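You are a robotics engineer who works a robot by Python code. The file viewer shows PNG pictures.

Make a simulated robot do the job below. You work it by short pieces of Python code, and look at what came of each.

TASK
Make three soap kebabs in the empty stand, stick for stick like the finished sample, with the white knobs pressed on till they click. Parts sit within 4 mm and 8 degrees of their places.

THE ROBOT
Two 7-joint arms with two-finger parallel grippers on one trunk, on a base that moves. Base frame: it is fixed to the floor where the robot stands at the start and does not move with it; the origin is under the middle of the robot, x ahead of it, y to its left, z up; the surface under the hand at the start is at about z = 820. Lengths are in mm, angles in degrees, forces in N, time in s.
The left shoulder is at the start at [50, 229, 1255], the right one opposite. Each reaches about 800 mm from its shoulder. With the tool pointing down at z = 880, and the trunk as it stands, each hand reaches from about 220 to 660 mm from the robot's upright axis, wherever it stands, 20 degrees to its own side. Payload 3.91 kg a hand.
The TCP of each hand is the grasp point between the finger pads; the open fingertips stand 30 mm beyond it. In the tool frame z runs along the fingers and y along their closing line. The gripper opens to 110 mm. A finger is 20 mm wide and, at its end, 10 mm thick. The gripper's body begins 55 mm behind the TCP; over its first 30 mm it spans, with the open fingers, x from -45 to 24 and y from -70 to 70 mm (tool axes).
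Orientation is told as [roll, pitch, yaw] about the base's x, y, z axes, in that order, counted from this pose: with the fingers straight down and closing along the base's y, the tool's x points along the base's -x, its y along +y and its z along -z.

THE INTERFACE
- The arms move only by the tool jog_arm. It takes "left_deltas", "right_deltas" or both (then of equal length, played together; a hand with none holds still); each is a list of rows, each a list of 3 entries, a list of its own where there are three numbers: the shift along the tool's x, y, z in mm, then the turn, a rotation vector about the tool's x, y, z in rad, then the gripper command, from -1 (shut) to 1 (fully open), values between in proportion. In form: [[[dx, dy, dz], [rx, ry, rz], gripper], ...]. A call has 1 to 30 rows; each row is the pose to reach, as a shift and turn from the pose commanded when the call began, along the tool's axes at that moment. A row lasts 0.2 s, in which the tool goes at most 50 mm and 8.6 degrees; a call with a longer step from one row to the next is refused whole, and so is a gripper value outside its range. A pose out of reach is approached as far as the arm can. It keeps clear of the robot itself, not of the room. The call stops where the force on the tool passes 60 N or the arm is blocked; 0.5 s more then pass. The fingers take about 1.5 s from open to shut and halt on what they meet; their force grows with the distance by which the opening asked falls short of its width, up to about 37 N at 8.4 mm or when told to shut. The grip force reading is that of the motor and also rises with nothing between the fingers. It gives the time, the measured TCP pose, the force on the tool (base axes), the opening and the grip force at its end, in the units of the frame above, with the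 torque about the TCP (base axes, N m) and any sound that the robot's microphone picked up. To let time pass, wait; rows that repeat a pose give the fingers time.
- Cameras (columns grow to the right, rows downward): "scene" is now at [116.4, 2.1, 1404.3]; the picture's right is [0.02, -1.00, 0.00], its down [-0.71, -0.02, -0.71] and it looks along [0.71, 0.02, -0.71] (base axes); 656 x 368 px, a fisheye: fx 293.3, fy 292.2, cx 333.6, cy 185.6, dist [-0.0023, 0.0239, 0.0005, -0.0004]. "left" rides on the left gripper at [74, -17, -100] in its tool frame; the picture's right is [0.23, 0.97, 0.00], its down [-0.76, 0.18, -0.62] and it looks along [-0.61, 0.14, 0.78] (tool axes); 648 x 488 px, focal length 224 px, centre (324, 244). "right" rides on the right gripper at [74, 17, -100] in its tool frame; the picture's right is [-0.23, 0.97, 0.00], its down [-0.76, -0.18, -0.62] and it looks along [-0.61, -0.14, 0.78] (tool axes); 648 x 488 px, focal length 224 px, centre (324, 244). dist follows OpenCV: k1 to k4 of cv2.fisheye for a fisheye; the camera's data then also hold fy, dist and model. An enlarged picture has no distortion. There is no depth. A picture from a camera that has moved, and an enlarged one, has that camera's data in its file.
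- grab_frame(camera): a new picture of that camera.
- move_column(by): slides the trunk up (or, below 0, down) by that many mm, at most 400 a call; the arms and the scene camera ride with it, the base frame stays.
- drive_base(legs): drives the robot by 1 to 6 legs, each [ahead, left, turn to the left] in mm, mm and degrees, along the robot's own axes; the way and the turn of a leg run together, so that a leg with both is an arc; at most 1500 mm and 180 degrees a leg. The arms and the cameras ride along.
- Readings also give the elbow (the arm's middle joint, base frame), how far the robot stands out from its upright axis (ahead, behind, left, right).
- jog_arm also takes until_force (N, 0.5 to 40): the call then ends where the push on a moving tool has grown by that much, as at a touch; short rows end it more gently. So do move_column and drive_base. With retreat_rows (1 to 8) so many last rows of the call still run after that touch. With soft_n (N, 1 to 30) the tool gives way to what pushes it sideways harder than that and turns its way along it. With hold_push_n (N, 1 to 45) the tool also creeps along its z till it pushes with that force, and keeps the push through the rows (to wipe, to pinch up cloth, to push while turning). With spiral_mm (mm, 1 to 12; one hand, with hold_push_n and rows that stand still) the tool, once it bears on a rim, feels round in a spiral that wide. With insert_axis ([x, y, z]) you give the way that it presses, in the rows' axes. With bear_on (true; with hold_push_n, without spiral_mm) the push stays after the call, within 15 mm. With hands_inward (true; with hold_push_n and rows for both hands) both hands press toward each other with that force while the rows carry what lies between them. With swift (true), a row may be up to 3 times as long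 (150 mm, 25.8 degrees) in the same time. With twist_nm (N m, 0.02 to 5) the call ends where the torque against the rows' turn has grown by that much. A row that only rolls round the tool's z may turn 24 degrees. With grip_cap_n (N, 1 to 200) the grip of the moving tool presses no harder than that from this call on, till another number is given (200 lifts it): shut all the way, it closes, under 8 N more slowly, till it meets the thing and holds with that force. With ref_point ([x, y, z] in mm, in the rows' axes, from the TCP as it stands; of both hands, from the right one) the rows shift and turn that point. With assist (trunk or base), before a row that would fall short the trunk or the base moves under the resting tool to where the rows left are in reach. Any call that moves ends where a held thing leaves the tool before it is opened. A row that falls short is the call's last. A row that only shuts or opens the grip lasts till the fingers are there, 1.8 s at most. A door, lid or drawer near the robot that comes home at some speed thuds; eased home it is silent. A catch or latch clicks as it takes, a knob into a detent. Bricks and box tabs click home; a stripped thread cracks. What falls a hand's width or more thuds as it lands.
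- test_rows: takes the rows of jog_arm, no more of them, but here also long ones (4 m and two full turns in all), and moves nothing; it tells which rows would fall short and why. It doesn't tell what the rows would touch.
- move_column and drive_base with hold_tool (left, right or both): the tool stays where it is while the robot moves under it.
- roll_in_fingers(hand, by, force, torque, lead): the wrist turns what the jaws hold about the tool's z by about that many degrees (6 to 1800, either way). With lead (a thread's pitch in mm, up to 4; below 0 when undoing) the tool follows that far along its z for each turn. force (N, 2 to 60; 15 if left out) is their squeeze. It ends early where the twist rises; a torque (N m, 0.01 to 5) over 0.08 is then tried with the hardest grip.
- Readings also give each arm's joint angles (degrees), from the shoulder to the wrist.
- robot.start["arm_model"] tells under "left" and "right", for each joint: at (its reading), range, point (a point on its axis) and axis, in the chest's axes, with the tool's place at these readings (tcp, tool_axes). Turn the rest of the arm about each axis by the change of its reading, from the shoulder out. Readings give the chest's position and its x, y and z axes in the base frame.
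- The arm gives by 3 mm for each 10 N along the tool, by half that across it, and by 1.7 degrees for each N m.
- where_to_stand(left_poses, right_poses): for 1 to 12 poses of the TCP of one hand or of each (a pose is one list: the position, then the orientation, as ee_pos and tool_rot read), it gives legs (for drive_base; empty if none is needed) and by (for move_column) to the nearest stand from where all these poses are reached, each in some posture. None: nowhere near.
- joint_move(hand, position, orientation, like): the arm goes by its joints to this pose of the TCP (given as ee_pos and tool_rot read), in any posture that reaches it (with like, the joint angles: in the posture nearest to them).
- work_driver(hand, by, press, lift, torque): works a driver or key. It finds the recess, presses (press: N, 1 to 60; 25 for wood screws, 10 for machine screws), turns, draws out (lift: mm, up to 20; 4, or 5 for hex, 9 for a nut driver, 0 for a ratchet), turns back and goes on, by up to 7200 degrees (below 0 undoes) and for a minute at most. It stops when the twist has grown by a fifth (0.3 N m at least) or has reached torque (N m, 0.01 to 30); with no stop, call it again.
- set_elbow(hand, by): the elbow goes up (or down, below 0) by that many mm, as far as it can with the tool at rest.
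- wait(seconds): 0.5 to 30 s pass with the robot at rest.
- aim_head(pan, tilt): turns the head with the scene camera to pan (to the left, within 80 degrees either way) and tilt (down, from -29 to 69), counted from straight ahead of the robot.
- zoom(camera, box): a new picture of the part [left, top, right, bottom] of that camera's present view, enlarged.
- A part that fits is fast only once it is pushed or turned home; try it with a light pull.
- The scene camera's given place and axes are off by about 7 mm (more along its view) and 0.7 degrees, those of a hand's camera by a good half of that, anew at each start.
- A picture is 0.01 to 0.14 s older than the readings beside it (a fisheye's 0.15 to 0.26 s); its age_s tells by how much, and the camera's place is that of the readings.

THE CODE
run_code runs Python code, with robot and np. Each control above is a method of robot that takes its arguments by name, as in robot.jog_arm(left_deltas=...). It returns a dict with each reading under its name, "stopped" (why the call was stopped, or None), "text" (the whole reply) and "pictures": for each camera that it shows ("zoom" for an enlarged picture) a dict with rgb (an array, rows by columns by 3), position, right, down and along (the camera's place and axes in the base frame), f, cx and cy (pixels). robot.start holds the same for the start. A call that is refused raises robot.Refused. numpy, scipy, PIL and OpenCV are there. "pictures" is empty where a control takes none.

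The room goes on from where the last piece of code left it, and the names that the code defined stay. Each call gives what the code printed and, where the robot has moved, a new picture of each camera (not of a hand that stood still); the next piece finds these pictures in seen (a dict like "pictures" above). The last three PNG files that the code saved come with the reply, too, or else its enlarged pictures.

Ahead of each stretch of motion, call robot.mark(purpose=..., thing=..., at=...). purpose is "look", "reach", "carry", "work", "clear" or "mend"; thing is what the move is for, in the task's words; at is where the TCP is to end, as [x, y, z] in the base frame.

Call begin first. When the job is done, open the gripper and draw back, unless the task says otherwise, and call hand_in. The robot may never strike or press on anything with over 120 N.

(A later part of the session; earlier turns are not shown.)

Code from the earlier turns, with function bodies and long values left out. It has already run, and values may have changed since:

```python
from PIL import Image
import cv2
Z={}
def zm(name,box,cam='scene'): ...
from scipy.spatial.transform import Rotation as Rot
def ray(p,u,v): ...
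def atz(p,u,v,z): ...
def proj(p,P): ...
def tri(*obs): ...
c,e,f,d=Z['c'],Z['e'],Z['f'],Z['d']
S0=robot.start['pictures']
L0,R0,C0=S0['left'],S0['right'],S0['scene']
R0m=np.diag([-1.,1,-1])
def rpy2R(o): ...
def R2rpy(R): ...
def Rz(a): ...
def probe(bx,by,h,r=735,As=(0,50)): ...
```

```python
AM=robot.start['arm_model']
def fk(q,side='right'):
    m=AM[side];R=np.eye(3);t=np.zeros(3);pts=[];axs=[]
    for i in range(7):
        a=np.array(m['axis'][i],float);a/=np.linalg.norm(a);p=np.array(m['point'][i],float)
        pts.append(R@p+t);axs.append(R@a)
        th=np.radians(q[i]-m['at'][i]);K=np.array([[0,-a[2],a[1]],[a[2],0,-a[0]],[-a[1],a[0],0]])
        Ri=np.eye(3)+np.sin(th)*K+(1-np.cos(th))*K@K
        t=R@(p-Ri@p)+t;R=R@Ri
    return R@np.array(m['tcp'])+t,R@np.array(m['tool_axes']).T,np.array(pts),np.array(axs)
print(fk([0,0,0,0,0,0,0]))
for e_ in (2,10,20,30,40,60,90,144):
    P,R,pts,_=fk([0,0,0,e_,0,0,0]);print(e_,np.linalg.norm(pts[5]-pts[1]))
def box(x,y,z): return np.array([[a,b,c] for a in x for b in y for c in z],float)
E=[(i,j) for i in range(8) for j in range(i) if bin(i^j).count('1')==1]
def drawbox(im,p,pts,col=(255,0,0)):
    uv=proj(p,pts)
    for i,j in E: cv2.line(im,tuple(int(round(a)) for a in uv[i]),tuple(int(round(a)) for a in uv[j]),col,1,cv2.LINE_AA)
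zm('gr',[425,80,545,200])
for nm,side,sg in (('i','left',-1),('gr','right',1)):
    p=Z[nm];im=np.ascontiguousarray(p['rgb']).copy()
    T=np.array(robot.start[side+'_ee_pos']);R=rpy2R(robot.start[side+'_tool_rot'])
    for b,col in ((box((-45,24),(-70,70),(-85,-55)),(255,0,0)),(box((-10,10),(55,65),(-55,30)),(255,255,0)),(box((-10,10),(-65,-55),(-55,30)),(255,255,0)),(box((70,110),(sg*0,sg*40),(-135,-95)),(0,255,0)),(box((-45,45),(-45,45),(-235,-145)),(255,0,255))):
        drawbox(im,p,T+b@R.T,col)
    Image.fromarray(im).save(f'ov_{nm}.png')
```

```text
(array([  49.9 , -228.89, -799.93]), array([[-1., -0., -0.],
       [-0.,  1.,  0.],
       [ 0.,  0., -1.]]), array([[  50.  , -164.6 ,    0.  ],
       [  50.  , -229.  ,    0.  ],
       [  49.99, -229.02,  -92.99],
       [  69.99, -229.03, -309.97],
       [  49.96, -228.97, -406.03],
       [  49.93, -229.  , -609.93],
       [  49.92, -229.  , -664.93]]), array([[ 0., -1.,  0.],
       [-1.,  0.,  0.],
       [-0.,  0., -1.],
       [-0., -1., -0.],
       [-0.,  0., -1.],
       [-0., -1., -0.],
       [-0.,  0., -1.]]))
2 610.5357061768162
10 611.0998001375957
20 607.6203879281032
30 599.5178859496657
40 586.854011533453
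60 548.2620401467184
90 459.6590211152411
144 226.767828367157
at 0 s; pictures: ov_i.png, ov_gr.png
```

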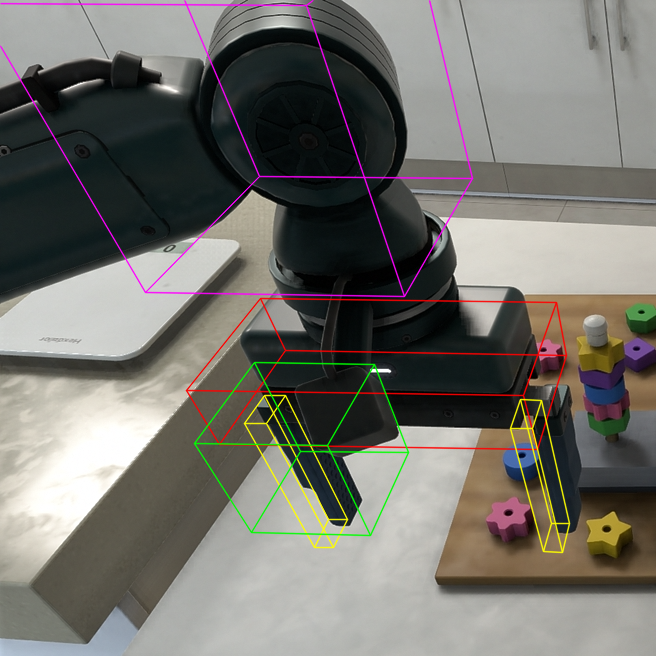

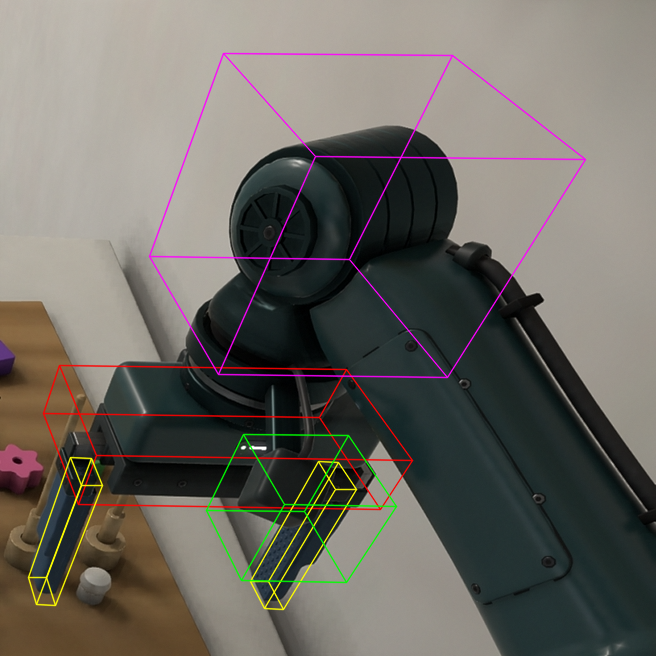

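```python
LIM=np.array(AM['right']['range'])
from scipy.optimize import brentq
def w0(q4): return np.array([20,0,-310.])+Rot.from_rotvec([0,-np.radians(q4),0]).apply([-20,0,-300.])
_q=np.linspace(8,150,300);_d=np.array([np.linalg.norm(w0(a)) for a in _q])
SW=np.arange(-30,151,5.)
def ik(P,R,st,sw=SW):
    "st=(bx,by,h,zc); swivel 0 = elbow down, 90 = elbow out right. returns q (n,2,7), elbows (n,3)"
    bx,by,h,zc=st;C=Rz(h);o=np.array([bx,by,zc]);S=np.array([50,-229,0.])
    W=C.T@(P-190*R[:,2]-o)-S;Rt=C.T@R;D=np.linalg.norm(W)
    if D>_d[0] or D<_d[-1]: return None
    q4=np.interp(-D,-_d,_q);w=w0(q4);u0=w/np.linalg.norm(w);e0=np.array([20,0,-310.]);v0=e0-(e0@u0)*u0;v0/=np.linalg.norm(v0)
    u=W/D;dn=np.array([0,0,-1.]);dn-=(dn@u)*u;dn/=np.linalg.norm(dn);rt=np.cross(dn,u);rt=rt if rt@np.cross(u,[0,0,1])>0 else -rt
    s=np.radians(sw);v=np.cos(s)[:,None]*dn+np.sin(s)[:,None]*rt
    A0=np.c_[u0,v0,np.cross(u0,v0)];A=np.stack([np.tile(u,(len(s),1)),v,np.cross(u,v)],2);Rs=A@A0.T
    a=-Rot.from_matrix(Rs).as_euler('YXZ',degrees=True)
    R4=Rot.from_rotvec([0,-np.radians(q4),0]).as_matrix()
    b=-Rot.from_matrix(np.transpose(Rs@R4,(0,2,1))@Rt@R0m).as_euler('ZYZ',degrees=True)
    wr=lambda x:(x+180)%360-180
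    a2=np.c_[wr(a[:,0]+180),180-a[:,1],wr(a[:,2]+180)]
    mg=lambda a:np.minimum(a-LIM[:3,0],LIM[:3,1]-a).min(1)
    a=np.where((mg(a2)>mg(a))[:,None],a2,a)
    qa=np.c_[a,np.full(len(s),q4),b];qb=qa.copy();qb[:,4]=wr(b[:,0]+180);qb[:,5]=-b[:,1];qb[:,6]=wr(b[:,2]+180)
    return np.stack([qa,qb],1),(Rs@e0+S)@C.T+o,D
def toolR(psi,th): 
    "fingers lean by th toward heading psi; camera on the far/top side"
    return Rz(psi)@Rot.from_euler('y',-th,degrees=True).as_matrix()@Rz(180)@R0m
print(toolR(0,30))
q,el,D=ik(np.array([524,-261.3,1000.5]),R0m,(0,0,0,1255));i=np.argmin(np.linalg.norm(el-[266.6,-363.7,1073],axis=1));print(SW[i],q[i],el[i])
st=(110,0,60,1155)
for P,psi,th in (([930,-135,1010],0,30),([930,-135,900],0,30),([930,-135,1010],-30,30),([930,-135,1010],30,30),([776,-135,1010],0,30),([634,-189,860],0,30),([634,-189,860],-30,30),([617,145,860],40,30),([950,150,860],20,35),([995,-206,858],25,45),([827,53,860],90,30)):
    r=ik(np.array(P,float),toolR(psi,th),st)
    if r is None: print(P,'no');continue
    print(P,psi,th,round(r[2]))
    for s in (30,60,90):
        i=list(SW).index(s);print('   ',s,r[0][i,0].round(),r[0][i,1,4:].round(),r[1][i].round())
```

```text
[[ 0.87 -0.    0.5 ]
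 [-0.   -1.    0.  ]
 [ 0.5  -0.   -0.87]]
40.0 [[  47.02   27.99  -29.29   84.2    44.52 -114.72   24.9 ]
 [  47.02   27.99  -29.29   84.2  -135.48  114.72 -155.1 ]] [ 265.51 -365.83 1077.99]
[930, -135, 1010] 0 30 506
    30 [   4.   60.   50.   76.   30.  -96. -168.] [-150.   96.   12.] [ 585. -190. 1017.]
    60 [ -32.   71.   59.   76.   53.  -83. -154.] [-127.   83.   26.] [ 575. -252. 1079.]
    90 [  83.  105.  -82.   76.   75.  -66. -145.] [-105.   66.   35.] [ 569. -274. 1165.]
[930, -135, 900] 0 30 514
    30 [   0.   50.   50.   73.   26.  -83. -169.] [-154.   83.   11.] [ 554. -183.  968.]
    60 [ -23.   62.   44.   73.   47.  -72. -154.] [-133.   72.   26.] [ 557. -244. 1027.]
    90 [ 122.  106. -127.   73.   66.  -57. -143.] [-114.   57.   37.] [ 569. -268. 1109.]
[930, -135, 1010] -30 30 515
    30 [  16.   60.   37.   73.   14. -102. -140.] [-166.  102.   40.] [ 599. -162. 1023.]
    60 [ -12.   75.   39.   73.   40.  -94. -124.] [-140.   94.   56.] [ 595. -222. 1083.]
    90 [  77.   98.  -76.   73.   64.  -79. -113.] [-116.   79.   67.] [ 591. -244. 1165.]
[930, -135, 1010] 30 30 527
    30 [ -1.  63.  57.  69.  47. -94. 161.] [-133.   94.  -19.] [ 585. -205. 1031.]
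    60 [ 141.  108. -113.   69.   71.  -79.  170.] [-109.   79.  -10.] [ 571. -260. 1087.]
    90 [ 84. 106. -83.  69.  95. -62. 172.] [-85.  62.  -8.] [ 563. -280. 1165.]
[776, -135, 1010] 0 30 354
    30 [ -16.   44.   69.  117.   35. -114. -158.] [-145.  114.   22.] [ 505. -229.  950.]
    60 [ 128.  129. -101.  117.   55.  -95. -139.] [-125.   95.   41.] [ 483. -318. 1041.]
    90 [  87.  127.  -85.  117.   69.  -72. -127.] [-111.   72.   53.] [ 471. -350. 1165.]
[634, -189, 860] 0 30 271
    30 [ -27.   -1.   76.  135.   29.  -93. -177.] [-151.   93.    3.] [ 277. -197.  877.]
    60 [ -53.    8.   65.  135.   38.  -77. -153.] [-142.   77.   27.] [ 270. -308.  964.]
    90 [ 102.  159. -121.  135.   40.  -59. -130.] [-140.   59.   50.] [ 309. -373. 1084.]
[634, -189, 860] -30 30 264
    30 [ -27.    3.   65.  136.   10. -100. -142.] [-170.  100.   38.] [ 298. -204.  877.]
    60 [ -51.   17.   57.  136.   23.  -92. -115.] [-157.   92.   65.] [ 314. -316.  964.]
    90 [ 104.  148. -125.  136.   31.  -79.  -90.] [-149.   79.   90.] [ 368. -372. 1084.]
[617, 145, 860] 40 30 293
    30 [  -8.   26.   12.  130.   18.  -96. -155.] [-162.   96.   25.] [ 442. -158.  877.]
    60 [ -12.   52.    1.  130.   30.  -84. -130.] [-150.   84.   50.] [ 536. -211.  965.]
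    90 [   2.   78.  -26.  130.   36.  -69. -107.] [-144.   69.   73.] [ 605. -204. 1085.]
[950, 150, 860] 20 35 564
    30 [  37.   42.    4.   53.   21.  -65. -166.] [-159.   65.   14.] [591. -42. 985.]
    60 [  41.   55.  -25.   53.   42.  -58. -153.] [-138.   58.   27.] [ 616.  -79. 1027.]
    90 [  60.   64.  -69.   53.   62.  -47. -142.] [-118.   47.   38.] [ 635.  -89. 1084.]
[995, -206, 858] 25 45 596
    30 [  2.  60.  54.  34.  60. -54. 134.] [-120.   54.  -46.] [ 581. -196. 1015.]
    60 [-12.  66.  37.  34.  86. -46. 137.] [-94.  46. -43.] [ 579. -222. 1039.]
    90 [-23.  73.  19.  34. 117. -37. 134.] [-63.  37. -46.] [ 585. -234. 1072.]
[827, 53, 860] 90 30 511
    30 [  9.  45.  35.  74.  58. -95. 118.] [-122.   95.  -62.] [ 554. -142.  948.]
    60 [ -5.  60.  21.  74.  82. -78. 124.] [-98.  78. -56.] [ 573. -202. 1007.]
    90 [-18.  78.   9.  74. 106. -60. 123.] [-74.  60. -57.] [ 596. -223. 1088.]
at 0 s; pictures: none, as the robot has not moved
```

```python
T0=[robot.zoom(camera='scene',box=b)['pictures']['zoom'] for b in ([230,115,320,205],[290,115,380,205],[360,115,450,205],[230,160,320,230],[370,150,470,225])]
def boxpts(x,y,z,st=8):
    g=[np.linspace(a,b,max(2,int(np.ceil((b-a)/st))+1)) for a,b in (x,y,z)]
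    P=np.array(np.meshgrid(*g)).reshape(3,-1).T
    return P[np.any([np.isclose(P[:,i],v) for i,ab in enumerate((x,y,z)) for v in ab],0)]
def cylpts(r,z,st=10):
    a=np.linspace(0,2*np.pi,22,endpoint=False);return np.array([[r*np.cos(t),r*np.sin(t),zz] for t in a for zz in np.arange(z[0],z[1]+1,st)])
BODY=np.vstack([boxpts((-24,24),(-61,61),(-105,-55)),boxpts((-45,-24),(-61,61),(-85,-55)),cylpts(36,(-160,-105)),boxpts((64,96),(3,35),(-126,-94)),boxpts((30,80),(0,25),(-135,-120))])
def fingers(w):
    return np.vstack([boxpts((-10,10),sorted((s*w/2,s*(w/2+t))),z,5) for s in(1,-1) for t,z in((10,(0,30)),(15,(-55,0)))])
ZB=828.
def sd(P,obs):
    "min distance of points to obstacles; cyl: (x,y,r,top) box:(x0,x1,y0,y1,top)"
    out={}
    for n,o in obs.items():
        if len(o)==4: dh=np.hypot(P[:,0]-o[0],P[:,1]-o[1])-o[2]
        else:
            a=np.maximum(o[0]-P[:,0],P[:,0]-o[1]);b=np.maximum(o[2]-P[:,1],P[:,1]-o[3]);dh=np.hypot(np.maximum(a,0),np.maximum(b,0))+np.minimum(np.maximum(a,b),0)
        dz=P[:,2]-o[-1];out[n]=np.hypot(np.maximum(dh,0),np.maximum(dz,0))+np.minimum(np.maximum(dh,dz),0)
    return out
def mind(P,obs,r=0):
    o=sd(P,obs);v={n:float((a-r).min()) for n,a in o.items()};n=min(v,key=v.get);return v[n],n
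def wallgap(P): return P[:,1]-(-425-0.043*(P[:,0]-250))
def armclear(S,El,W,obs):
    t=np.linspace(0,1,14)[:,None];P=np.vstack([El+(W-El)*t,S+(El-S)*t]);r=np.r_[np.linspace(55,36,14),np.full(14,58)]
    c=mind(P,obs,r);w=(wallgap(P)-r-10).min();tb=(np.where(P[:,0]>400,P[:,2]-r-ZB,999)).min()
    return min(c,(w,'wall'),(tb,'table'))
PART=dict(pinkLfar=(884,255),pinkLn=(635,237),pinkR=(781,-272),blueL=(711,241),blueN=(616,84),blueR=(860,-236),starL=(617,145),starmid=(817,-32),starR=(634,-189),greenfar=(960,154),greenN=(654,-123),greenR=(778,-330),purp1=(888,151),purp2=(827,63),purpR=(931,-282),knobF=(1010,-199),knobN=(652,-299))
def env(built,sticksleft,skip=()):
    o=dict(sstand=(684,768,-42,197,860),stand=(734,972,-180,-94,860))
    for i,(x,y) in enumerate(((721,153),(724,77),(727,1))): o[f'sk{i}']=(x,y,23,968);o[f'skn{i}']=(x,y,11,992)
    for i in range(built): x,y=((930,-135),(853,-137),(776,-140))[i];o[f'k{i}']=(x,y,23,968);o[f'kn{i}']=(x,y,11,992)
    for i,y in enumerate((-201,-257,-313)):
        o[f'hold{i}']=(680+3*i,y,15,850)
        if i>=3-sticksleft:o[f'st{i}']=(682+3*i,y,8,975)
    for n,(x,y) in PART.items():
        if n not in skip:o[n]=(x,y,11 if 'knob' in n else 22,848)
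    return o
def shoulder(st): return np.array([st[0],st[1],st[3]])+Rz(st[2])@[50,-229,0]
def evalpose(P,R,st,obs,w=60,sws=(40,50,60,70)):
    r=ik(P,R,st,np.array(sws,float))
    if r is None: return None
    q,el,D=r;g=mind(P+np.vstack([BODY,fingers(w)])@R.T,obs);res=[]
    for i,s in enumerate(sws):
        qq=q[i,int(q[i,1,5]>0)];m=np.minimum(qq-LIM[:,0],LIM[:,1]-qq);m[3]=LIM[3,1]-qq[3]
        a=armclear(shoulder(st),el[i],P-190*R[:,2],obs);res.append((s,round(m.min()),int(m.argmin())+1,round(a[0]),a[1]))
    return round(D),(round(g[0]),g[1]),res
def scan(n,st,built,ths=(25,35,45)):
    obs=env(built,3-built,(n,));out=[]
    for th in ths:
        ok=[]
        for psi in range(-60,121,10):
            R=toolR(psi,th);P=np.array([*PART[n],ZB+14])-22*R[:,2];r=evalpose(P,R,st,obs,40 if 'knob' in n else 60)
            if r and r[0]<600 and r[1][0]>=6 and sum(m>=5 and a>=15 for s,m,j,a,_ in r[2])>=2: ok.append(psi)
        out.append(f'{th}:{ok}')
    return ' '.join(out)
st=(110,-20,60,1215)
for n in PART:
    for b in (1,2,3): print(n,b,scan(n,st,b))
```

```text
pinkLfar 1 25:[10, 20, 30, 40, 50] 35:[] 45:[]
pinkLfar 2 25:[10, 20, 30, 40, 50] 35:[] 45:[]
pinkLfar 3 25:[10, 20, 30, 40, 50] 35:[] 45:[]
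pinkLn 1 25:[-50, -40, -30, -20, -10, 0, 10, 20, 30, 40, 50, 60, 70, 80] 35:[50, 60, 70, 80] 45:[70, 80]
pinkLn 2 25:[-50, -40, -30, -20, -10, 0, 10, 20, 30, 40, 50, 60, 70, 80] 35:[50, 60, 70, 80] 45:[70, 80]
pinkLn 3 25:[-50, -40, -30, -20, -10, 0, 10, 20, 30, 40, 50, 60, 70, 80] 35:[50, 60, 70, 80] 45:[70, 80]
pinkR 1 25:[-60, 80, 90, 100, 110, 120] 35:[] 45:[]
pinkR 2 25:[-60, -50, 80, 90, 100, 110, 120] 35:[] 45:[]
pinkR 3 25:[-60, 50, 60, 70, 80, 90, 100, 110, 120] 35:[50, 60] 45:[]
blueL 1 25:[-60, -50] 35:[-60, -50] 45:[]
blueL 2 25:[-60, -50] 35:[-60, -50] 45:[]
blueL 3 25:[-60, -50] 35:[-60, -50] 45:[]
blueN 1 25:[40, 50, 60, 70, 80, 90, 100, 110, 120] 35:[50, 60, 70, 80, 90, 100] 45:[60, 70, 80, 90]
blueN 2 25:[40, 50, 60, 70, 80, 90, 100, 110, 120] 35:[50, 60, 70, 80, 90, 100] 45:[60, 70, 80, 90]
blueN 3 25:[40, 50, 60, 70, 80, 90, 100, 110, 120] 35:[50, 60, 70, 80, 90, 100] 45:[60, 70, 80, 90]
blueR 1 25:[-60, -50, -40, -30, -20, -10, 0, 10, 20, 30, 40, 50, 60, 70, 80] 35:[70] 45:[]
blueR 2 25:[-20, -10, 0, 10, 20, 30, 40, 50, 60, 70, 80] 35:[-10, 0, 10, 70] 45:[]
blueR 3 25:[0, 10, 20, 30, 40, 50, 60, 70, 80] 35:[0, 10, 20, 30, 40, 50, 60, 70] 45:[10, 20, 30, 40, 50, 60, 70]
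starL 1 25:[50, 60, 70, 80, 90, 100] 35:[50, 60, 70, 80, 90, 100] 45:[60, 70, 80, 90]
starL 2 25:[50, 60, 70, 80, 90, 100] 35:[50, 60, 70, 80, 90, 100] 45:[60, 70, 80, 90]
starL 3 25:[50, 60, 70, 80, 90, 100] 35:[50, 60, 70, 80, 90, 100] 45:[60, 70, 80, 90]
starmid 1 25:[100, 110, 120] 35:[100, 110] 45:[]
starmid 2 25:[] 35:[] 45:[]
starmid 3 25:[] 35:[] 45:[]
starR 1 25:[-60, -10, 10, 20, 30] 35:[10, 20, 30] 45:[10, 20, 30]
starR 2 25:[-60, -10, 10, 20, 30] 35:[10, 20, 30] 45:[10, 20, 30]
starR 3 25:[-60, -10, 10, 20, 30] 35:[10, 20, 30] 45:[10, 20, 30]
greenfar 1 25:[] 35:[] 45:[]
greenfar 2 25:[] 35:[] 45:[]
greenfar 3 25:[] 35:[] 45:[]
greenN 1 25:[-60, -50, -10, 20, 30, 40, 50, 60, 70, 80, 90, 100, 110, 120] 35:[20, 30, 40, 50, 60, 70, 80] 45:[30, 40, 50, 60, 70, 80]
greenN 2 25:[-60, -50, -10, 20, 30, 40, 50, 60, 70, 80, 90, 100, 110, 120] 35:[20, 30, 40, 50, 60, 70, 80, 90, 100, 110, 120] 45:[30, 40, 50, 60, 70, 80]
greenN 3 25:[-60, -50, -10, 20, 30, 40, 50, 60, 70, 80, 90, 100, 110, 120] 35:[20, 30, 40, 50, 60, 70, 80, 90, 100, 110, 120] 45:[30, 40, 50, 60, 70, 80, 90, 100, 110]
greenR 1 25:[] 35:[] 45:[]
greenR 2 25:[] 35:[] 45:[]
greenR 3 25:[-60, -50] 35:[] 45:[]
purp1 1 25:[-40, -30, 70, 80] 35:[] 45:[]
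purp1 2 25:[-40, -30, 70, 80] 35:[] 45:[]
purp1 3 25:[-40, -30, 70, 80] 35:[] 45:[]
purp2 1 25:[90, 100, 110, 120] 35:[90, 100, 110, 120] 45:[100, 110]
purp2 2 25:[90, 100, 110, 120] 35:[90, 100, 110, 120] 45:[]
purp2 3 25:[90, 100, 110, 120] 35:[120] 45:[]
purpR 1 25:[-60, -50, -40, -30, -20, -10, 0, 10, 20, 30] 35:[-60, -50, -40, 0, 20, 30] 45:[]
purpR 2 25:[-60, -50, -40, -30, -20, -10, 0, 10, 20, 30] 35:[-40, -30, -20, -10, 0, 20, 30] 45:[-20]
purpR 3 25:[-60, -50, -40, -30, -20, -10, 0, 10, 20, 30] 35:[-40, -30, -20, -10, 0, 10, 20, 30] 45:[-20, -10, 0, 10, 20, 30]
knobF 1 25:[] 35:[] 45:[]
knobF 2 25:[] 35:[] 45:[]
knobF 3 25:[] 35:[] 45:[]
knobN 1 25:[-30, 0] 35:[0] 45:[0]
knobN 2 25:[-40, -30, 0] 35:[0] 45:[0]
knobN 3 25:[-40, -30, 0] 35:[0] 45:[0]
at 0 s; pictures: 115_zoom.png, 116_zoom.png, 117_zoom.png
```

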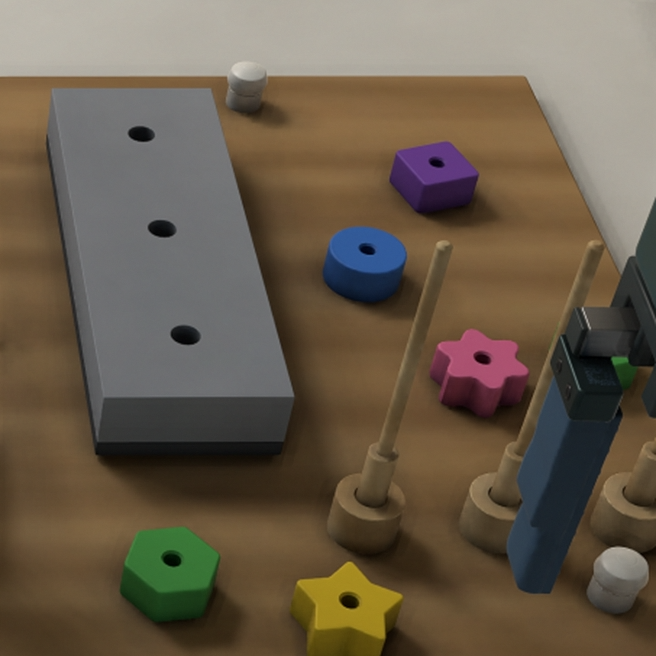

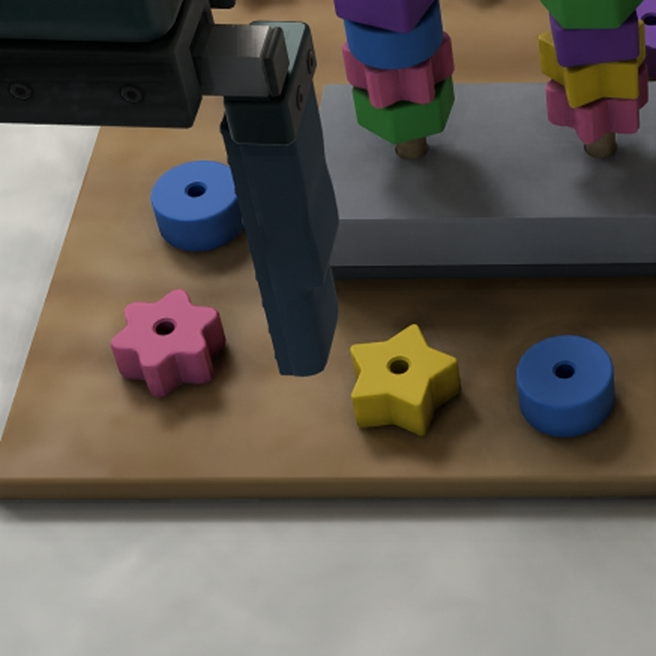

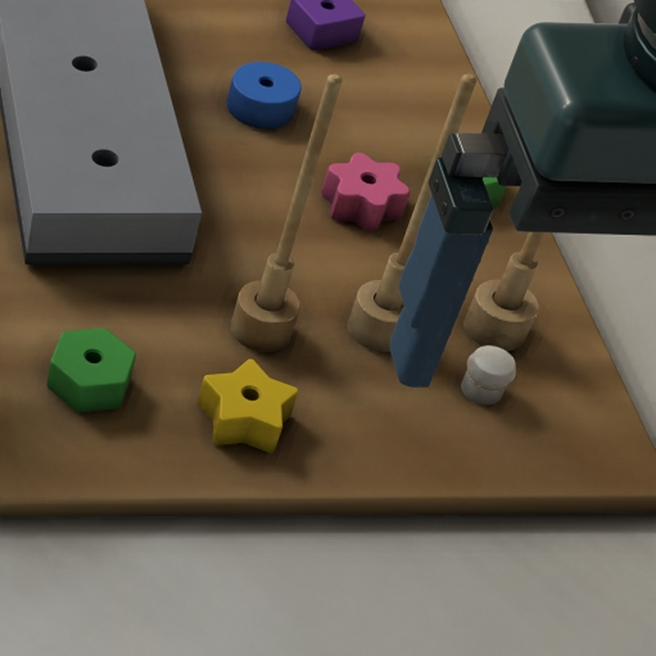

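```python
print('greenR',atz(f,236,317,845)-atz(f,336,316,845)+[781,-272,845])
PART['greenR']=tuple((atz(f,236,317,845)-atz(f,336,316,845))[:2]+[781,-272])
def show(n,st,b,psis,ths):
    obs=env(b,3-b,(n,))
    for th in ths:
        for psi in psis:
            R=toolR(psi,th);P=np.array([*PART[n],ZB+14])-22*R[:,2];print(n,th,psi,evalpose(P,R,st,obs,40 if 'knob' in n else 60,(50,70,90)))
show('greenfar',(110,-20,60,1215),1,(0,20,40),(30,35,40))
show('greenfar',(115,60,70,1215),1,(0,20,40),(25,30,35))
show('knobF',(110,-20,60,1130),1,(10,20,30),(35,40,45))
show('knobF',(110,-70,65,1130),1,(10,20,30),(35,40,45))
show('greenR',(110,-20,60,1215),3,(-20,0,20,40,60),(25,))
show('pinkR',(110,-20,60,1215),3,(-20,0,20,40,60),(25,))
show('blueL',(110,-20,60,1215),3,(-40,-20,0,20,40,60),(25,))
```

```text
greenR [ 794.88 -327.35  845.  ]
greenfar 30 0 (606, (37, 'purp1'), [(50, 12, 5, 21, 'skn1'), (70, 29, 5, 26, 'skn1'), (90, 47, 5, 32, 'skn1')])
greenfar 30 20 (598, (28, 'purp1'), [(50, 22, 5, 19, 'skn1'), (70, 39, 5, 28, 'skn1'), (90, 56, 5, 37, 'skn1')])
greenfar 30 40 (604, (17, 'purp1'), [(50, 39, 5, 23, 'skn2'), (70, 57, 5, 30, 'skn2'), (90, 72, 6, 38, 'skn2')])
greenfar 35 0 (596, (31, 'purp1'), [(50, 5, 5, 4, 'skn1'), (70, 21, 5, 12, 'skn1'), (90, 36, 5, 21, 'skn1')])
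greenfar 35 20 (586, (25, 'purp1'), [(50, 18, 5, 4, 'skn2'), (70, 32, 5, 15, 'skn2'), (90, 46, 5, 28, 'skn2')])
greenfar 35 40 (594, (15, 'purp1'), [(50, 38, 5, 5, 'skn2'), (70, 54, 5, 15, 'skn2'), (90, 71, 5, 26, 'skn2')])
greenfar 40 0 (587, (24, 'purp1'), [(50, -2, 5, -11, 'skn1'), (70, 13, 5, -1, 'skn1'), (90, 27, 5, 10, 'skn1')])
greenfar 40 20 (577, (23, 'purp1'), [(50, 13, 5, -10, 'skn2'), (70, 25, 5, 1, 'skn2'), (90, 36, 5, 16, 'skn2')])
greenfar 40 40 (585, (13, 'purp1'), [(50, 37, 5, -9, 'skn2'), (70, 51, 5, 3, 'skn2'), (90, 67, 5, 16, 'skn2')])
greenfar 25 0 (568, (39, 'purp1'), [(50, 16, 5, 6, 'skn1'), (70, 31, 5, 24, 'skn1'), (90, 46, 5, 43, 'skn1')])
greenfar 25 20 (567, (30, 'purp1'), [(50, 26, 5, 9, 'skn1'), (70, 41, 5, 28, 'skn2'), (90, 56, 5, 47, 'skn1')])
greenfar 25 40 (577, (19, 'purp1'), [(50, 38, 5, 14, 'skn2'), (70, 54, 5, 29, 'skn2'), (90, 66, 6, 47, 'skn2')])
greenfar 30 0 (555, (37, 'purp1'), [(50, 11, 5, -4, 'skn1'), (70, 25, 5, 14, 'skn1'), (90, 38, 5, 34, 'skn1')])
greenfar 30 20 (554, (28, 'purp1'), [(50, 23, 5, 0, 'skn1'), (70, 36, 5, 17, 'skn2'), (90, 50, 5, 38, 'skn1')])
greenfar 30 40 (567, (17, 'purp1'), [(50, 38, 5, 1, 'skn2'), (70, 54, 5, 18, 'skn2'), (90, 65, 1, 38, 'skn2')])
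greenfar 35 0 (545, (31, 'purp1'), [(50, 6, 5, -14, 'skn1'), (70, 18, 5, 4, 'skn1'), (90, 30, 5, 22, 'skn1')])
greenfar 35 20 (543, (25, 'purp1'), [(50, 20, 5, -7, 'skn1'), (70, 32, 5, 7, 'skn2'), (90, 42, 5, 27, 'skn2')])
greenfar 35 40 (558, (15, 'purp1'), [(50, 39, 5, -10, 'skn2'), (70, 53, 5, 7, 'skn2'), (90, 55, 1, 26, 'skn2')])
knobF 35 10 (583, (-7, 'k0'), [(50, 37, 5, -1, 'st1'), (70, 53, 5, 11, 'st1'), (90, 44, 1, 31, 'st1')])
knobF 35 20 (593, (3, 'stand'), [(50, 47, 5, 3, 'st1'), (70, 59, 1, 15, 'st1'), (90, 52, 1, 31, 'st1')])
knobF 35 30 (607, (1, 'stand'), [(50, 55, 6, 21, 'st1'), (70, 59, 6, 27, 'st1'), (90, 63, 6, 35, 'st1')])
knobF 40 10 (572, (-7, 'k0'), [(50, 36, 5, -15, 'st1'), (70, 46, 1, -2, 'st1'), (90, 31, 1, 20, 'st1')])
knobF 40 20 (584, (0, 'stand'), [(50, 48, 5, -13, 'st1'), (70, 48, 1, 2, 'st1'), (90, 36, 1, 20, 'st1')])
knobF 40 30 (599, (1, 'stand'), [(50, 58, 6, -2, 'st1'), (70, 59, 1, 9, 'st1'), (90, 53, 1, 23, 'st1')])
knobF 45 10 (563, (-7, 'k0'), [(50, 36, 5, -29, 'st1'), (70, 41, 1, -13, 'st1'), (90, 25, 1, 9, 'st1')])
knobF 45 20 (576, (-2, 'stand'), [(50, 49, 5, -28, 'st1'), (70, 42, 1, -10, 'st1'), (90, 28, 1, 10, 'st1')])
knobF 45 30 (593, (1, 'stand'), [(50, 59, 1, -17, 'st1'), (70, 49, 1, -4, 'st1'), (90, 40, 1, 12, 'st1')])
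knobF 35 10 (572, (-7, 'k0'), [(50, 34, 5, -16, 'st1'), (70, 41, 1, 5, 'st1'), (90, 24, 1, 30, 'st1')])
knobF 35 20 (581, (3, 'stand'), [(50, 43, 5, -11, 'st1'), (70, 42, 1, 8, 'st1'), (90, 26, 1, 30, 'st1')])
knobF 35 30 (594, (1, 'stand'), [(50, 52, 5, -2, 'st1'), (70, 48, 1, 14, 'st1'), (90, 36, 1, 31, 'st1')])
knobF 40 10 (561, (-7, 'k0'), [(50, 32, 5, -28, 'st1'), (70, 36, 1, -5, 'st1'), (90, 18, 1, 20, 'st1')])
knobF 40 20 (571, (0, 'stand'), [(50, 43, 5, -24, 'st1'), (70, 36, 1, -2, 'st1'), (90, 19, 1, 22, 'st1')])
knobF 40 30 (586, (1, 'stand'), [(50, 52, 1, -15, 'st1'), (70, 39, 1, 3, 'st1'), (90, 25, 1, 24, 'st1')])
knobF 45 10 (551, (-7, 'k0'), [(50, 31, 5, -40, 'st1'), (70, 33, 1, -16, 'st1'), (90, 16, 1, 11, 'st1')])
knobF 45 20 (563, (-2, 'stand'), [(50, 44, 5, -35, 'st1'), (70, 32, 1, -11, 'st1'), (90, 16, 1, 14, 'st1')])
knobF 45 30 (579, (1, 'stand'), [(50, 48, 1, -25, 'st1'), (70, 35, 1, -5, 'st1'), (90, 21, 1, 15, 'st2')])
greenR 25 -20 (466, (-1, 'pinkR'), [(50, 19, 5, 58, 'wall'), (70, 14, 1, 17, 'wall'), (90, 11, 2, -6, 'wall')])
greenR 25 0 (476, (-6, 'pinkR'), [(50, 28, 1, 52, 'wall'), (70, 13, 1, 13, 'wall'), (90, 8, 2, -10, 'wall')])
greenR 25 20 (496, (-5, 'pinkR'), [(50, 27, 1, 41, 'wall'), (70, 13, 1, 12, 'wall'), (90, 9, 2, -9, 'wall')])
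greenR 25 40 (523, (-5, 'pinkR'), [(50, 27, 1, 15, 'wall'), (70, 13, 1, 15, 'wall'), (90, 12, 2, -3, 'wall')])
greenR 25 60 (552, (7, 'pinkR'), [(50, 28, 1, -4, 'wall'), (70, 15, 1, -4, 'wall'), (90, 17, 2, -4, 'wall')])
pinkR 25 -20 (433, (-1, 'greenR'), [(50, 15, 5, 64, 'wall'), (70, 15, 1, 20, 'wall'), (90, 12, 2, -3, 'wall')])
pinkR 25 0 (440, (-7, 'greenR'), [(50, 25, 5, 59, 'wall'), (70, 14, 1, 15, 'wall'), (90, 9, 2, -9, 'wall')])
pinkR 25 20 (458, (-5, 'greenR'), [(50, 28, 1, 55, 'wall'), (70, 13, 1, 13, 'wall'), (90, 8, 2, -11, 'wall')])
pinkR 25 40 (483, (-4, 'greenR'), [(50, 28, 1, 53, 'wall'), (70, 14, 1, 14, 'wall'), (90, 10, 2, -7, 'wall')])
pinkR 25 60 (512, (5, 'greenR'), [(50, 29, 1, 50, 'wall'), (70, 15, 1, 20, 'wall'), (90, 14, 2, 1, 'wall')])
blueL 25 -40 (529, (5, 'sstand'), [(50, 7, 5, 68, 'skn0'), (70, 17, 6, 64, 'skn0'), (90, 25, 6, 72, 'skn0')])
blueL 25 -20 (501, (2, 'sstand'), [(50, 5, 5, 70, 'sk0'), (70, 22, 6, 66, 'skn0'), (90, 31, 6, 72, 'skn0')])
blueL 25 0 (475, (-1, 'sstand'), [(50, 5, 5, 70, 'sk0'), (70, 19, 5, 66, 'skn0'), (90, 33, 5, 69, 'skn0')])
blueL 25 20 (458, (-2, 'sstand'), [(50, 8, 5, 62, 'skn0'), (70, 20, 5, 60, 'skn0'), (90, 31, 5, 62, 'skn0')])
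blueL 25 40 (451, (-10, 'sk0'), [(50, 15, 5, 47, 'skn0'), (70, 25, 5, 46, 'skn0'), (90, 34, 5, 47, 'skn0')])
blueL 25 60 (456, (-22, 'sk0'), [(50, 24, 5, 25, 'skn0'), (70, 34, 5, 25, 'skn0'), (90, 43, 5, 25, 'skn0')])
at 0 s; pictures: none, as the robot has not moved
```

```python
q0=np.array(robot.start['right_joint angles']);st0=(0,0,0,1255)
def fkw(q,st):
    P,R,pts,_=fk(q);C=Rz(st[2]);o=np.array([st[0],st[1],st[3]]);return C@P+o,C@R,pts@C.T+o
def simjoint(qa,qb,st,obs,n=11,w=110):
    Pa=fkw(qa,st)[0];Pb=fkw(qb,st)[0]
    for t in np.linspace(0,1,n):
        P,R,pts=fkw(qa+(qb-qa)*t,st);G=P+np.vstack([BODY,fingers(w)])@R.T
        print(round(t,1),P.round(),'dev',round(np.linalg.norm(P-Pa-(Pb-Pa)*t)),'el',pts[3].round(),'grip',round(mind(G,obs)[0]),'wall',round(wallgap(G).min()),'left',round(np.linalg.norm(G-[409,173,1170],axis=1).min()))
Pt=np.array([570,-190,1170.]);Rt=toolR(0,40)
q,el,D=ik(Pt,Rt,st0,np.array([40.,50,60]));print(D,q.round(),el.round())
qt=q[1,int(q[1,1,5]>0)]
simjoint(q0,qt,st0,env(0,3))
```

```text
404.33641044703955 [[[  57.   25.  -31.  105.   31. -104. -144.]
  [  57.   25.  -31.  105. -149.  104.   36.]]

 [[  62.   32.  -40.  105.   38. -100. -138.]
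  [  62.   32.  -40.  105. -142.  100.   42.]]

 [[  68.   37.  -50.  105.   45.  -94. -132.]
  [  68.   37.  -50.  105. -135.   94.   48.]]] [[ 297. -353. 1113.]
 [ 295. -381. 1141.]
 [ 293. -405. 1173.]]
0.0 [ 523. -262. 1000.] dev 0 el [ 265. -365. 1077.] grip 133 wall 104 left 390
0.1 [ 612. -282. 1043.] dev 91 el [ 269. -366. 1083.] grip 55 wall 89 left 406
0.2 [ 674. -293. 1131.] dev 177 el [ 273. -368. 1089.] grip 121 wall 80 left 416
0.3 [ 694. -274. 1238.] dev 246 el [ 276. -370. 1095.] grip 176 wall 102 left 410
0.4 [ 673. -220. 1328.] dev 291 el [ 279. -371. 1101.] grip 225 wall 149 left 390
0.5 [ 629. -146. 1370.] dev 307 el [ 283. -373. 1108.] grip 274 wall 179 left 343
0.6 [ 585.  -77. 1355.] dev 292 el [ 286. -375. 1114.] grip 306 wall 211 left 298
0.7 [ 561.  -40. 1299.] dev 248 el [ 288. -376. 1121.] grip 275 wall 237 left 274
0.8 [ 561.  -51. 1231.] dev 180 el [ 291. -378. 1127.] grip 222 wall 235 left 226
0.9 [ 571. -108. 1182.] dev 94 el [ 293. -380. 1134.] grip 180 wall 221 left 258
1.0 [ 570. -190. 1170.] dev 0 el [ 295. -381. 1141.] grip 191 wall 177 left 313
at 0 s; pictures: none, as the robot has not moved
```

```python
pj=Z['j']
def aty(p,u,v,y):
    o,dd=ray(p,u,v);return (o+dd*(y-o[1])/dd[1]).round()
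for u,v in [(396,172),(418,185),(455,185),(455,178),(550,190),(562,211),(655,211),(655,160),(655,185),(400,167)]:
    print((u,v),ray(pj,u,v)[1],[aty(pj,u,v,y) for y in(-250,-450)])
zm('sh',[560,0,656,70])
```

```text
(396, 172) [ 0.96 -0.28  0.01] [array([ 996., -250., 1414.]), array([1694., -450., 1421.])]
(418, 185) [ 0.93 -0.37 -0.03] [array([ 741., -250., 1384.]), array([1237., -450., 1368.])]
(455, 185) [ 0.87 -0.5  -0.03] [array([ 554., -250., 1390.]), array([ 901., -450., 1379.])]
(455, 178) [ 0.87 -0.49 -0.01] [array([ 565., -250., 1400.]), array([ 920., -450., 1397.])]
(550, 190) [ 0.7  -0.72 -0.03] [array([ 361., -250., 1392.]), array([ 555., -450., 1383.])]
(562, 211) [ 0.65 -0.76 -0.08] [array([ 332., -250., 1377.]), array([ 503., -450., 1355.])]
(655, 211) [ 0.52 -0.85 -0.07] [array([ 271., -250., 1385.]), array([ 395., -450., 1369.])]
(655, 160) [ 0.59 -0.81  0.03] [array([ 300., -250., 1413.]), array([ 446., -450., 1420.])]
(655, 185) [ 0.56 -0.83 -0.02] [array([ 286., -250., 1399.]), array([ 421., -450., 1395.])]
(400, 167) [ 0.96 -0.29  0.03] [array([ 958., -250., 1426.]), array([1626., -450., 1444.])]
at 0 s; pictures: 118_zoom.png
```

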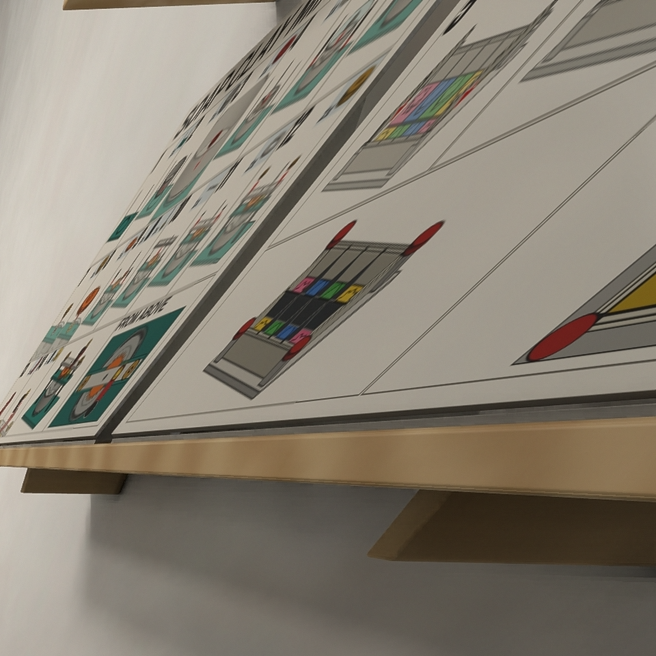

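```python
obs=env(0,3);GP=np.vstack([BODY,fingers(110)])[::5]
def score(qb):
    Pa=fkw(q0,st0)[0];Pb=fkw(qb,st0)[0];u=(Pb-Pa);L=np.linalg.norm(u);u/=L;dev=0;cl=999;zm_=0;ey=0;lf=999
    for t in np.linspace(0,1,13):
        P,R,pts=fkw(q0+(qb-q0)*t,st0);G=P+GP@R.T
        dev=max(dev,np.linalg.norm(P-Pa-u*np.clip((P-Pa)@u,0,L)));cl=min(cl,mind(G,obs)[0]);zm_=max(zm_,G[:,2].max());ey=min(ey,pts[3,1]);lf=min(lf,np.linalg.norm(G-[409,173,1170],axis=1).min())
    return round(dev),round(cl),round(zm_),round(ey),round(lf)
res=[]
for Pt in ([650,-150,1130],[700,-150,1130],[700,-100,1160],[650,-80,1130],[720,-180,1180],[680,-60,1180]):
    for th in (60,70,80):
        for psi in (10,25):
            r=ik(np.array(Pt,float),toolR(psi,th),st0,np.array([35.]))
            if r is None: continue
            qb=r[0][0,int(r[0][0,1,5]>0)];print(Pt,th,psi,qb.round(),score(qb))
```

```text
[650, -150, 1130] 60 10 [  47.   20.  -31.   95. -162.   70.   24.] (187, 54, 1386, -365, 262)
[650, -150, 1130] 60 25 [  47.   23.  -27.   92. -143.   64.    6.] (192, 49, 1385, -365, 293)
[650, -150, 1130] 70 10 [  42.   21.  -30.   98. -169.   58.   27.] (178, 47, 1373, -365, 263)
[650, -150, 1130] 70 25 [  42.   24.  -26.   95. -145.   51.    6.] (186, 42, 1367, -365, 300)
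[650, -150, 1130] 80 10 [  37.   22.  -31.   99. -178.   46.   33.] (178, 41, 1359, -365, 267)
[650, -150, 1130] 80 25 [  37.   25.  -26.   95. -147.   38.    6.] (187, 35, 1345, -365, 310)
[700, -150, 1130] 60 10 [  54.   17.  -32.   80. -160.   63.   21.] (184, 47, 1381, -365, 295)
[700, -150, 1130] 60 25 [  54.   20.  -30.   77. -140.   58.    0.] (189, 43, 1376, -365, 325)
[700, -150, 1130] 70 10 [  49.   18.  -32.   84. -166.   52.   25.] (180, 41, 1369, -365, 296)
[700, -150, 1130] 70 25 [  49.   21.  -29.   80. -141.   46.    0.] (186, 36, 1358, -365, 332)
[700, -150, 1130] 80 10 [  44.   18.  -32.   85. -176.   40.   31.] (183, 38, 1356, -365, 299)
[700, -150, 1130] 80 25 [  45.   22.  -28.   81. -141.   33.   -1.] (186, 31, 1337, -365, 343)
[700, -100, 1160] 60 10 [  59.   11.  -35.   78. -163.   67.   25.] (185, 55, 1399, -365, 262)
[700, -100, 1160] 60 25 [  59.   15.  -33.   76. -145.   61.    6.] (195, 49, 1397, -365, 290)
[700, -100, 1160] 70 10 [  54.   13.  -35.   82. -170.   57.   29.] (185, 48, 1388, -365, 260)
[700, -100, 1160] 70 25 [  54.   16.  -32.   80. -147.   50.    8.] (194, 43, 1382, -365, 293)
[700, -100, 1160] 80 10 [  49.   13.  -36.   84. -180.   46.   35.] (187, 41, 1375, -365, 261)
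[700, -100, 1160] 80 25 [  49.   17.  -32.   82. -151.   37.    9.] (194, 35, 1363, -365, 299)
[650, -80, 1130] 60 10 [  50.   12.  -37.   91. -169.   71.   31.] (201, 55, 1381, -365, 208)
[650, -80, 1130] 60 25 [  50.   16.  -34.   90. -151.   64.   13.] (212, 50, 1383, -365, 237)
[650, -80, 1130] 70 10 [  46.   14.  -38.   94. -177.   61.   35.] (198, 47, 1369, -365, 208)
[650, -80, 1130] 70 25 [  45.   18.  -33.   93. -155.   52.   15.] (209, 43, 1368, -365, 242)
[650, -80, 1130] 80 10 [ 41.  15. -39.  95. 173.  50.  41.] (132, 96, 1314, -365, 221)
[650, -80, 1130] 80 25 [  41.   19.  -34.   94. -161.   39.   18.] (206, 35, 1351, -365, 249)
[720, -180, 1180] 60 10 [  61.   18.  -30.   75. -154.   64.   16.] (164, 55, 1413, -365, 336)
[720, -180, 1180] 60 25 [  62.   21.  -29.   70. -134.   61.   -4.] (163, 49, 1406, -365, 366)
[720, -180, 1180] 70 10 [  56.   19.  -30.   80. -159.   54.   19.] (156, 49, 1401, -365, 335)
[720, -180, 1180] 70 25 [  57.   23.  -28.   75. -134.   49.   -5.] (160, 44, 1389, -365, 371)
[720, -180, 1180] 80 10 [  51.   20.  -30.   82. -166.   42.   23.] (157, 44, 1387, -365, 337)
[720, -180, 1180] 80 25 [  52.   23.  -27.   77. -133.   37.   -7.] (162, 36, 1372, -365, 377)
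[680, -60, 1180] 60 10 [  60.    7.  -37.   81. -166.   72.   29.] (191, 56, 1412, -365, 224)
[680, -60, 1180] 60 25 [  60.   11.  -35.   81. -149.   66.   13.] (203, 58, 1413, -365, 251)
[680, -60, 1180] 70 10 [  55.    9.  -38.   86. -174.   63.   33.] (189, 55, 1400, -365, 219)
[680, -60, 1180] 70 25 [  55.   13.  -35.   85. -153.   55.   15.] (201, 50, 1400, -365, 251)
[680, -60, 1180] 80 10 [ 51.  10. -39.  88. 176.  53.  38.] (123, 90, 1355, -365, 225)
[680, -60, 1180] 80 25 [  50.   14.  -35.   87. -159.   42.   18.] (201, 43, 1383, -365, 253)
at 0 s; pictures: none, as the robot has not moved
```

```python
st=(110,-20,60,1255)
def score2(qa,qb,st):
    Pa=fkw(qa,st)[0];Pb=fkw(qb,st)[0];u=(Pb-Pa);L=np.linalg.norm(u);u/=L;dev=0;cl=999;zm_=0;ey=0
    for t in np.linspace(0,1,13):
        P,R,pts=fkw(qa+(qb-qa)*t,st);G=P+GP@R.T
        dev=max(dev,np.linalg.norm(P-Pa-u*np.clip((P-Pa)@u,0,L)));cl=min(cl,mind(G,obs)[0]);zm_=max(zm_,G[G[:,1]<-200,2].max() if (G[:,1]<-200).any() else 0);ey=min(ey,pts[3,1])
    return round(dev),round(cl),round(zm_),round(ey)
for Pa,tha in (([610,-240,1110],55),([640,-240,1130],70),([660,-240,1150],85),([620,-240,1200],85)):
    Ra=Rot.from_euler('y',-tha,degrees=True).as_matrix()@R0m
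    r=ik(np.array(Pa,float),Ra,st0,np.array([35.]));qa=r[0][0,int(r[0][0,1,5]<0)]
    print('A',Pa,tha,qa.round(),r[1].round(),fkw(qa,st)[0].round())
    for Pb,psi,th in (([650,-190,1080],0,30),([650,-170,1100],10,35),([660,-140,1120],10,40)):
        r=ik(np.array(Pb,float),toolR(psi,th),st,np.array([50.]));qb=r[0][0,int(r[0][0,1,5]>0)]
        print('   ',Pb,qb.round(),r[1].round(),score2(qa,qb,st))
```

```text
A [610, -240, 1110] 55 [ 39.  27. -22. 104.  18. -78.  27.] [[ 240. -365. 1050.]] [ 623.  388. 1110.]
    [650, -190, 1080] [ -48.   25.   84.  141. -127.  103.   33.] [[ 361. -339. 1069.]] (192, 50, 1237, -339)
    [650, -170, 1100] [ -49.   25.   87.  143. -122.   98.   27.] [[ 359. -342. 1074.]] (192, 74, 1245, -342)
    [660, -140, 1120] [ -47.   30.   84.  146. -126.   98.   33.] [[ 388. -340. 1078.]] (192, 92, 1210, -340)
A [640, -240, 1130] 70 [ 37.  27. -23. 102.   9. -61.  30.] [[ 233. -362. 1042.]] [ 638.  414. 1130.]
    [650, -190, 1080] [ -48.   25.   84.  141. -127.  103.   33.] [[ 361. -339. 1069.]] (155, 49, 1237, -339)
    [650, -170, 1100] [ -49.   25.   87.  143. -122.   98.   27.] [[ 359. -342. 1074.]] (157, 65, 1245, -342)
    [660, -140, 1120] [ -47.   30.   84.  146. -126.   98.   33.] [[ 388. -340. 1078.]] (158, 79, 1210, -340)
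A [660, -240, 1150] 85 [ 35.  26. -24.  98.  -4. -44.  37.] [[ 227. -358. 1035.]] [ 648.  432. 1150.]
    [650, -190, 1080] [ -48.   25.   84.  141. -127.  103.   33.] [[ 361. -339. 1069.]] (114, 53, 1237, -339)
    [650, -170, 1100] [ -49.   25.   87.  143. -122.   98.   27.] [[ 359. -342. 1074.]] (116, 58, 1245, -342)
    [660, -140, 1120] [ -47.   30.   84.  146. -126.   98.   33.] [[ 388. -340. 1078.]] (117, 67, 1210, -340)
A [620, -240, 1200] 85 [ 35.  29. -21. 110.   1. -55.  34.] [[ 225. -371. 1041.]] [ 628.  397. 1200.]
    [650, -190, 1080] [ -48.   25.   84.  141. -127.  103.   33.] [[ 361. -339. 1069.]] (131, 54, 1237, -339)
    [650, -170, 1100] [ -49.   25.   87.  143. -122.   98.   27.] [[ 359. -342. 1074.]] (133, 69, 1245, -342)
    [660, -140, 1120] [ -47.   30.   84.  146. -126.   98.   33.] [[ 388. -340. 1078.]] (135, 82, 1210, -340)
at 0 s; pictures: none, as the robot has not moved
```

```python
def brief(r):
    global LAST
    LAST=r
    print('stop:',r['stopped'],'| t',r['time_s'],'pos',r['right_ee_pos'],'rot',r['right_tool_rot'],'F',r['right_force'],'w',r['right_grip_width'],r['right_grasp_force'],'q',r['right_joint angles'],'el',r['right_elbow'],'chest',r['chest position'])
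    for l in r['text'].split('\n'):
        if not any(l.startswith(k) for k in ('time_s','left_','right_','trunk','robot x','stands','chest','head')): print('  >',l)
Pa=[650.,-235,1145];Ra=Rot.from_euler('y',-78,degrees=True).as_matrix()@R0m
r=ik(np.array(Pa),Ra,st0,np.array([33.]));qa=r[0][0,int(r[0][0,1,5]<0)];print(qa,r[1],score2(q0,qa,st0))
robot.mark(purpose='reach',thing='first stick',at=Pa)
r=robot.joint_move(hand='right',position=Pa,orientation=[0,-78,0],like=[float(a) for a in qa]);brief(r);print(r['stands out'])
```

```text
[ 35.76  24.87 -22.21 100.69   2.45 -52.94  31.34] [[ 231.25 -352.53 1035.02]] (44, 54, 1210, -365)
stop: stopped (right hand): the arm was blocked; the commanded pose is now the measured one | t 1.1 pos [554.3, -268.2, 1012.2] rot [-5.1, -10.7, -4.4] F [-1.0, 0.6, 0.8] w 110.0 0.1 q [49.5, 29.9, -34.2, 85.9, 38.7, -107.6, 30.7] el [270.3, -372.1, 1086.4] chest [0.5, 0.2, 1254.4]
  > the right forearm leant on something, up to 17 N
  > stops so far: 1
  > stopped (right hand): the arm was blocked; the commanded pose is now the measured one
[589.0, 295.0, 502.0, 447.0]
at 1 s; pictures: scene, right
```

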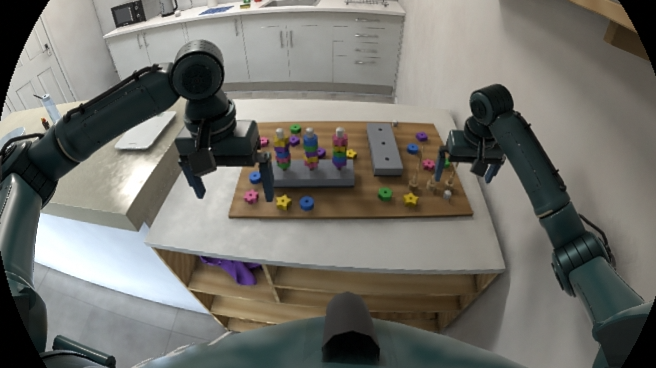

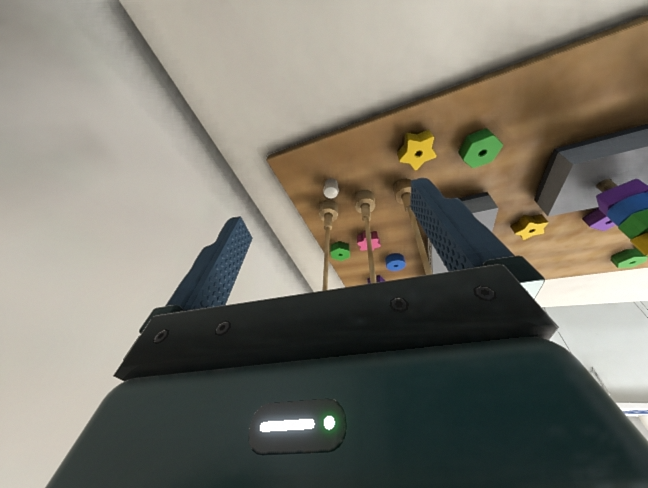

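```python
V1=dict(seen);V1r=dict(LAST)
ZV=[robot.zoom(camera='right',box=b)['pictures']['zoom'] for b in ([300,170,430,290],[380,110,520,215],[470,170,648,290])]
robot.mark(purpose='reach',thing='first stick (working stand)',at=[600,210,1012])
a=Rz(-21)@[0,55,0]*1.023
r=robot.drive_base(legs=[[float(a[0]),float(a[1]),42]]);brief(r);print(r['robot x, y, heading'],r['stands out'])
```

```text
stop: None | t 3.6 pos [594.2, 218.3, 1012.3] rot [-5.0, -10.7, 36.8] F [-0.8, 0.2, -0.6] w 110.0 0.0 q [49.5, 29.8, -34.2, 85.9, 38.7, -107.7, 30.6] el [446.7, -47.7, 1085.8] chest [0.7, 53.5, 1254.0]
  > stops so far: 1
[2.1, 56.9, 41.4] [589.0, 295.0, 502.0, 447.0]
at 4 s; pictures: scene, right, left, 121_zoom.png, 122_zoom.png, 123_zoom.png
```

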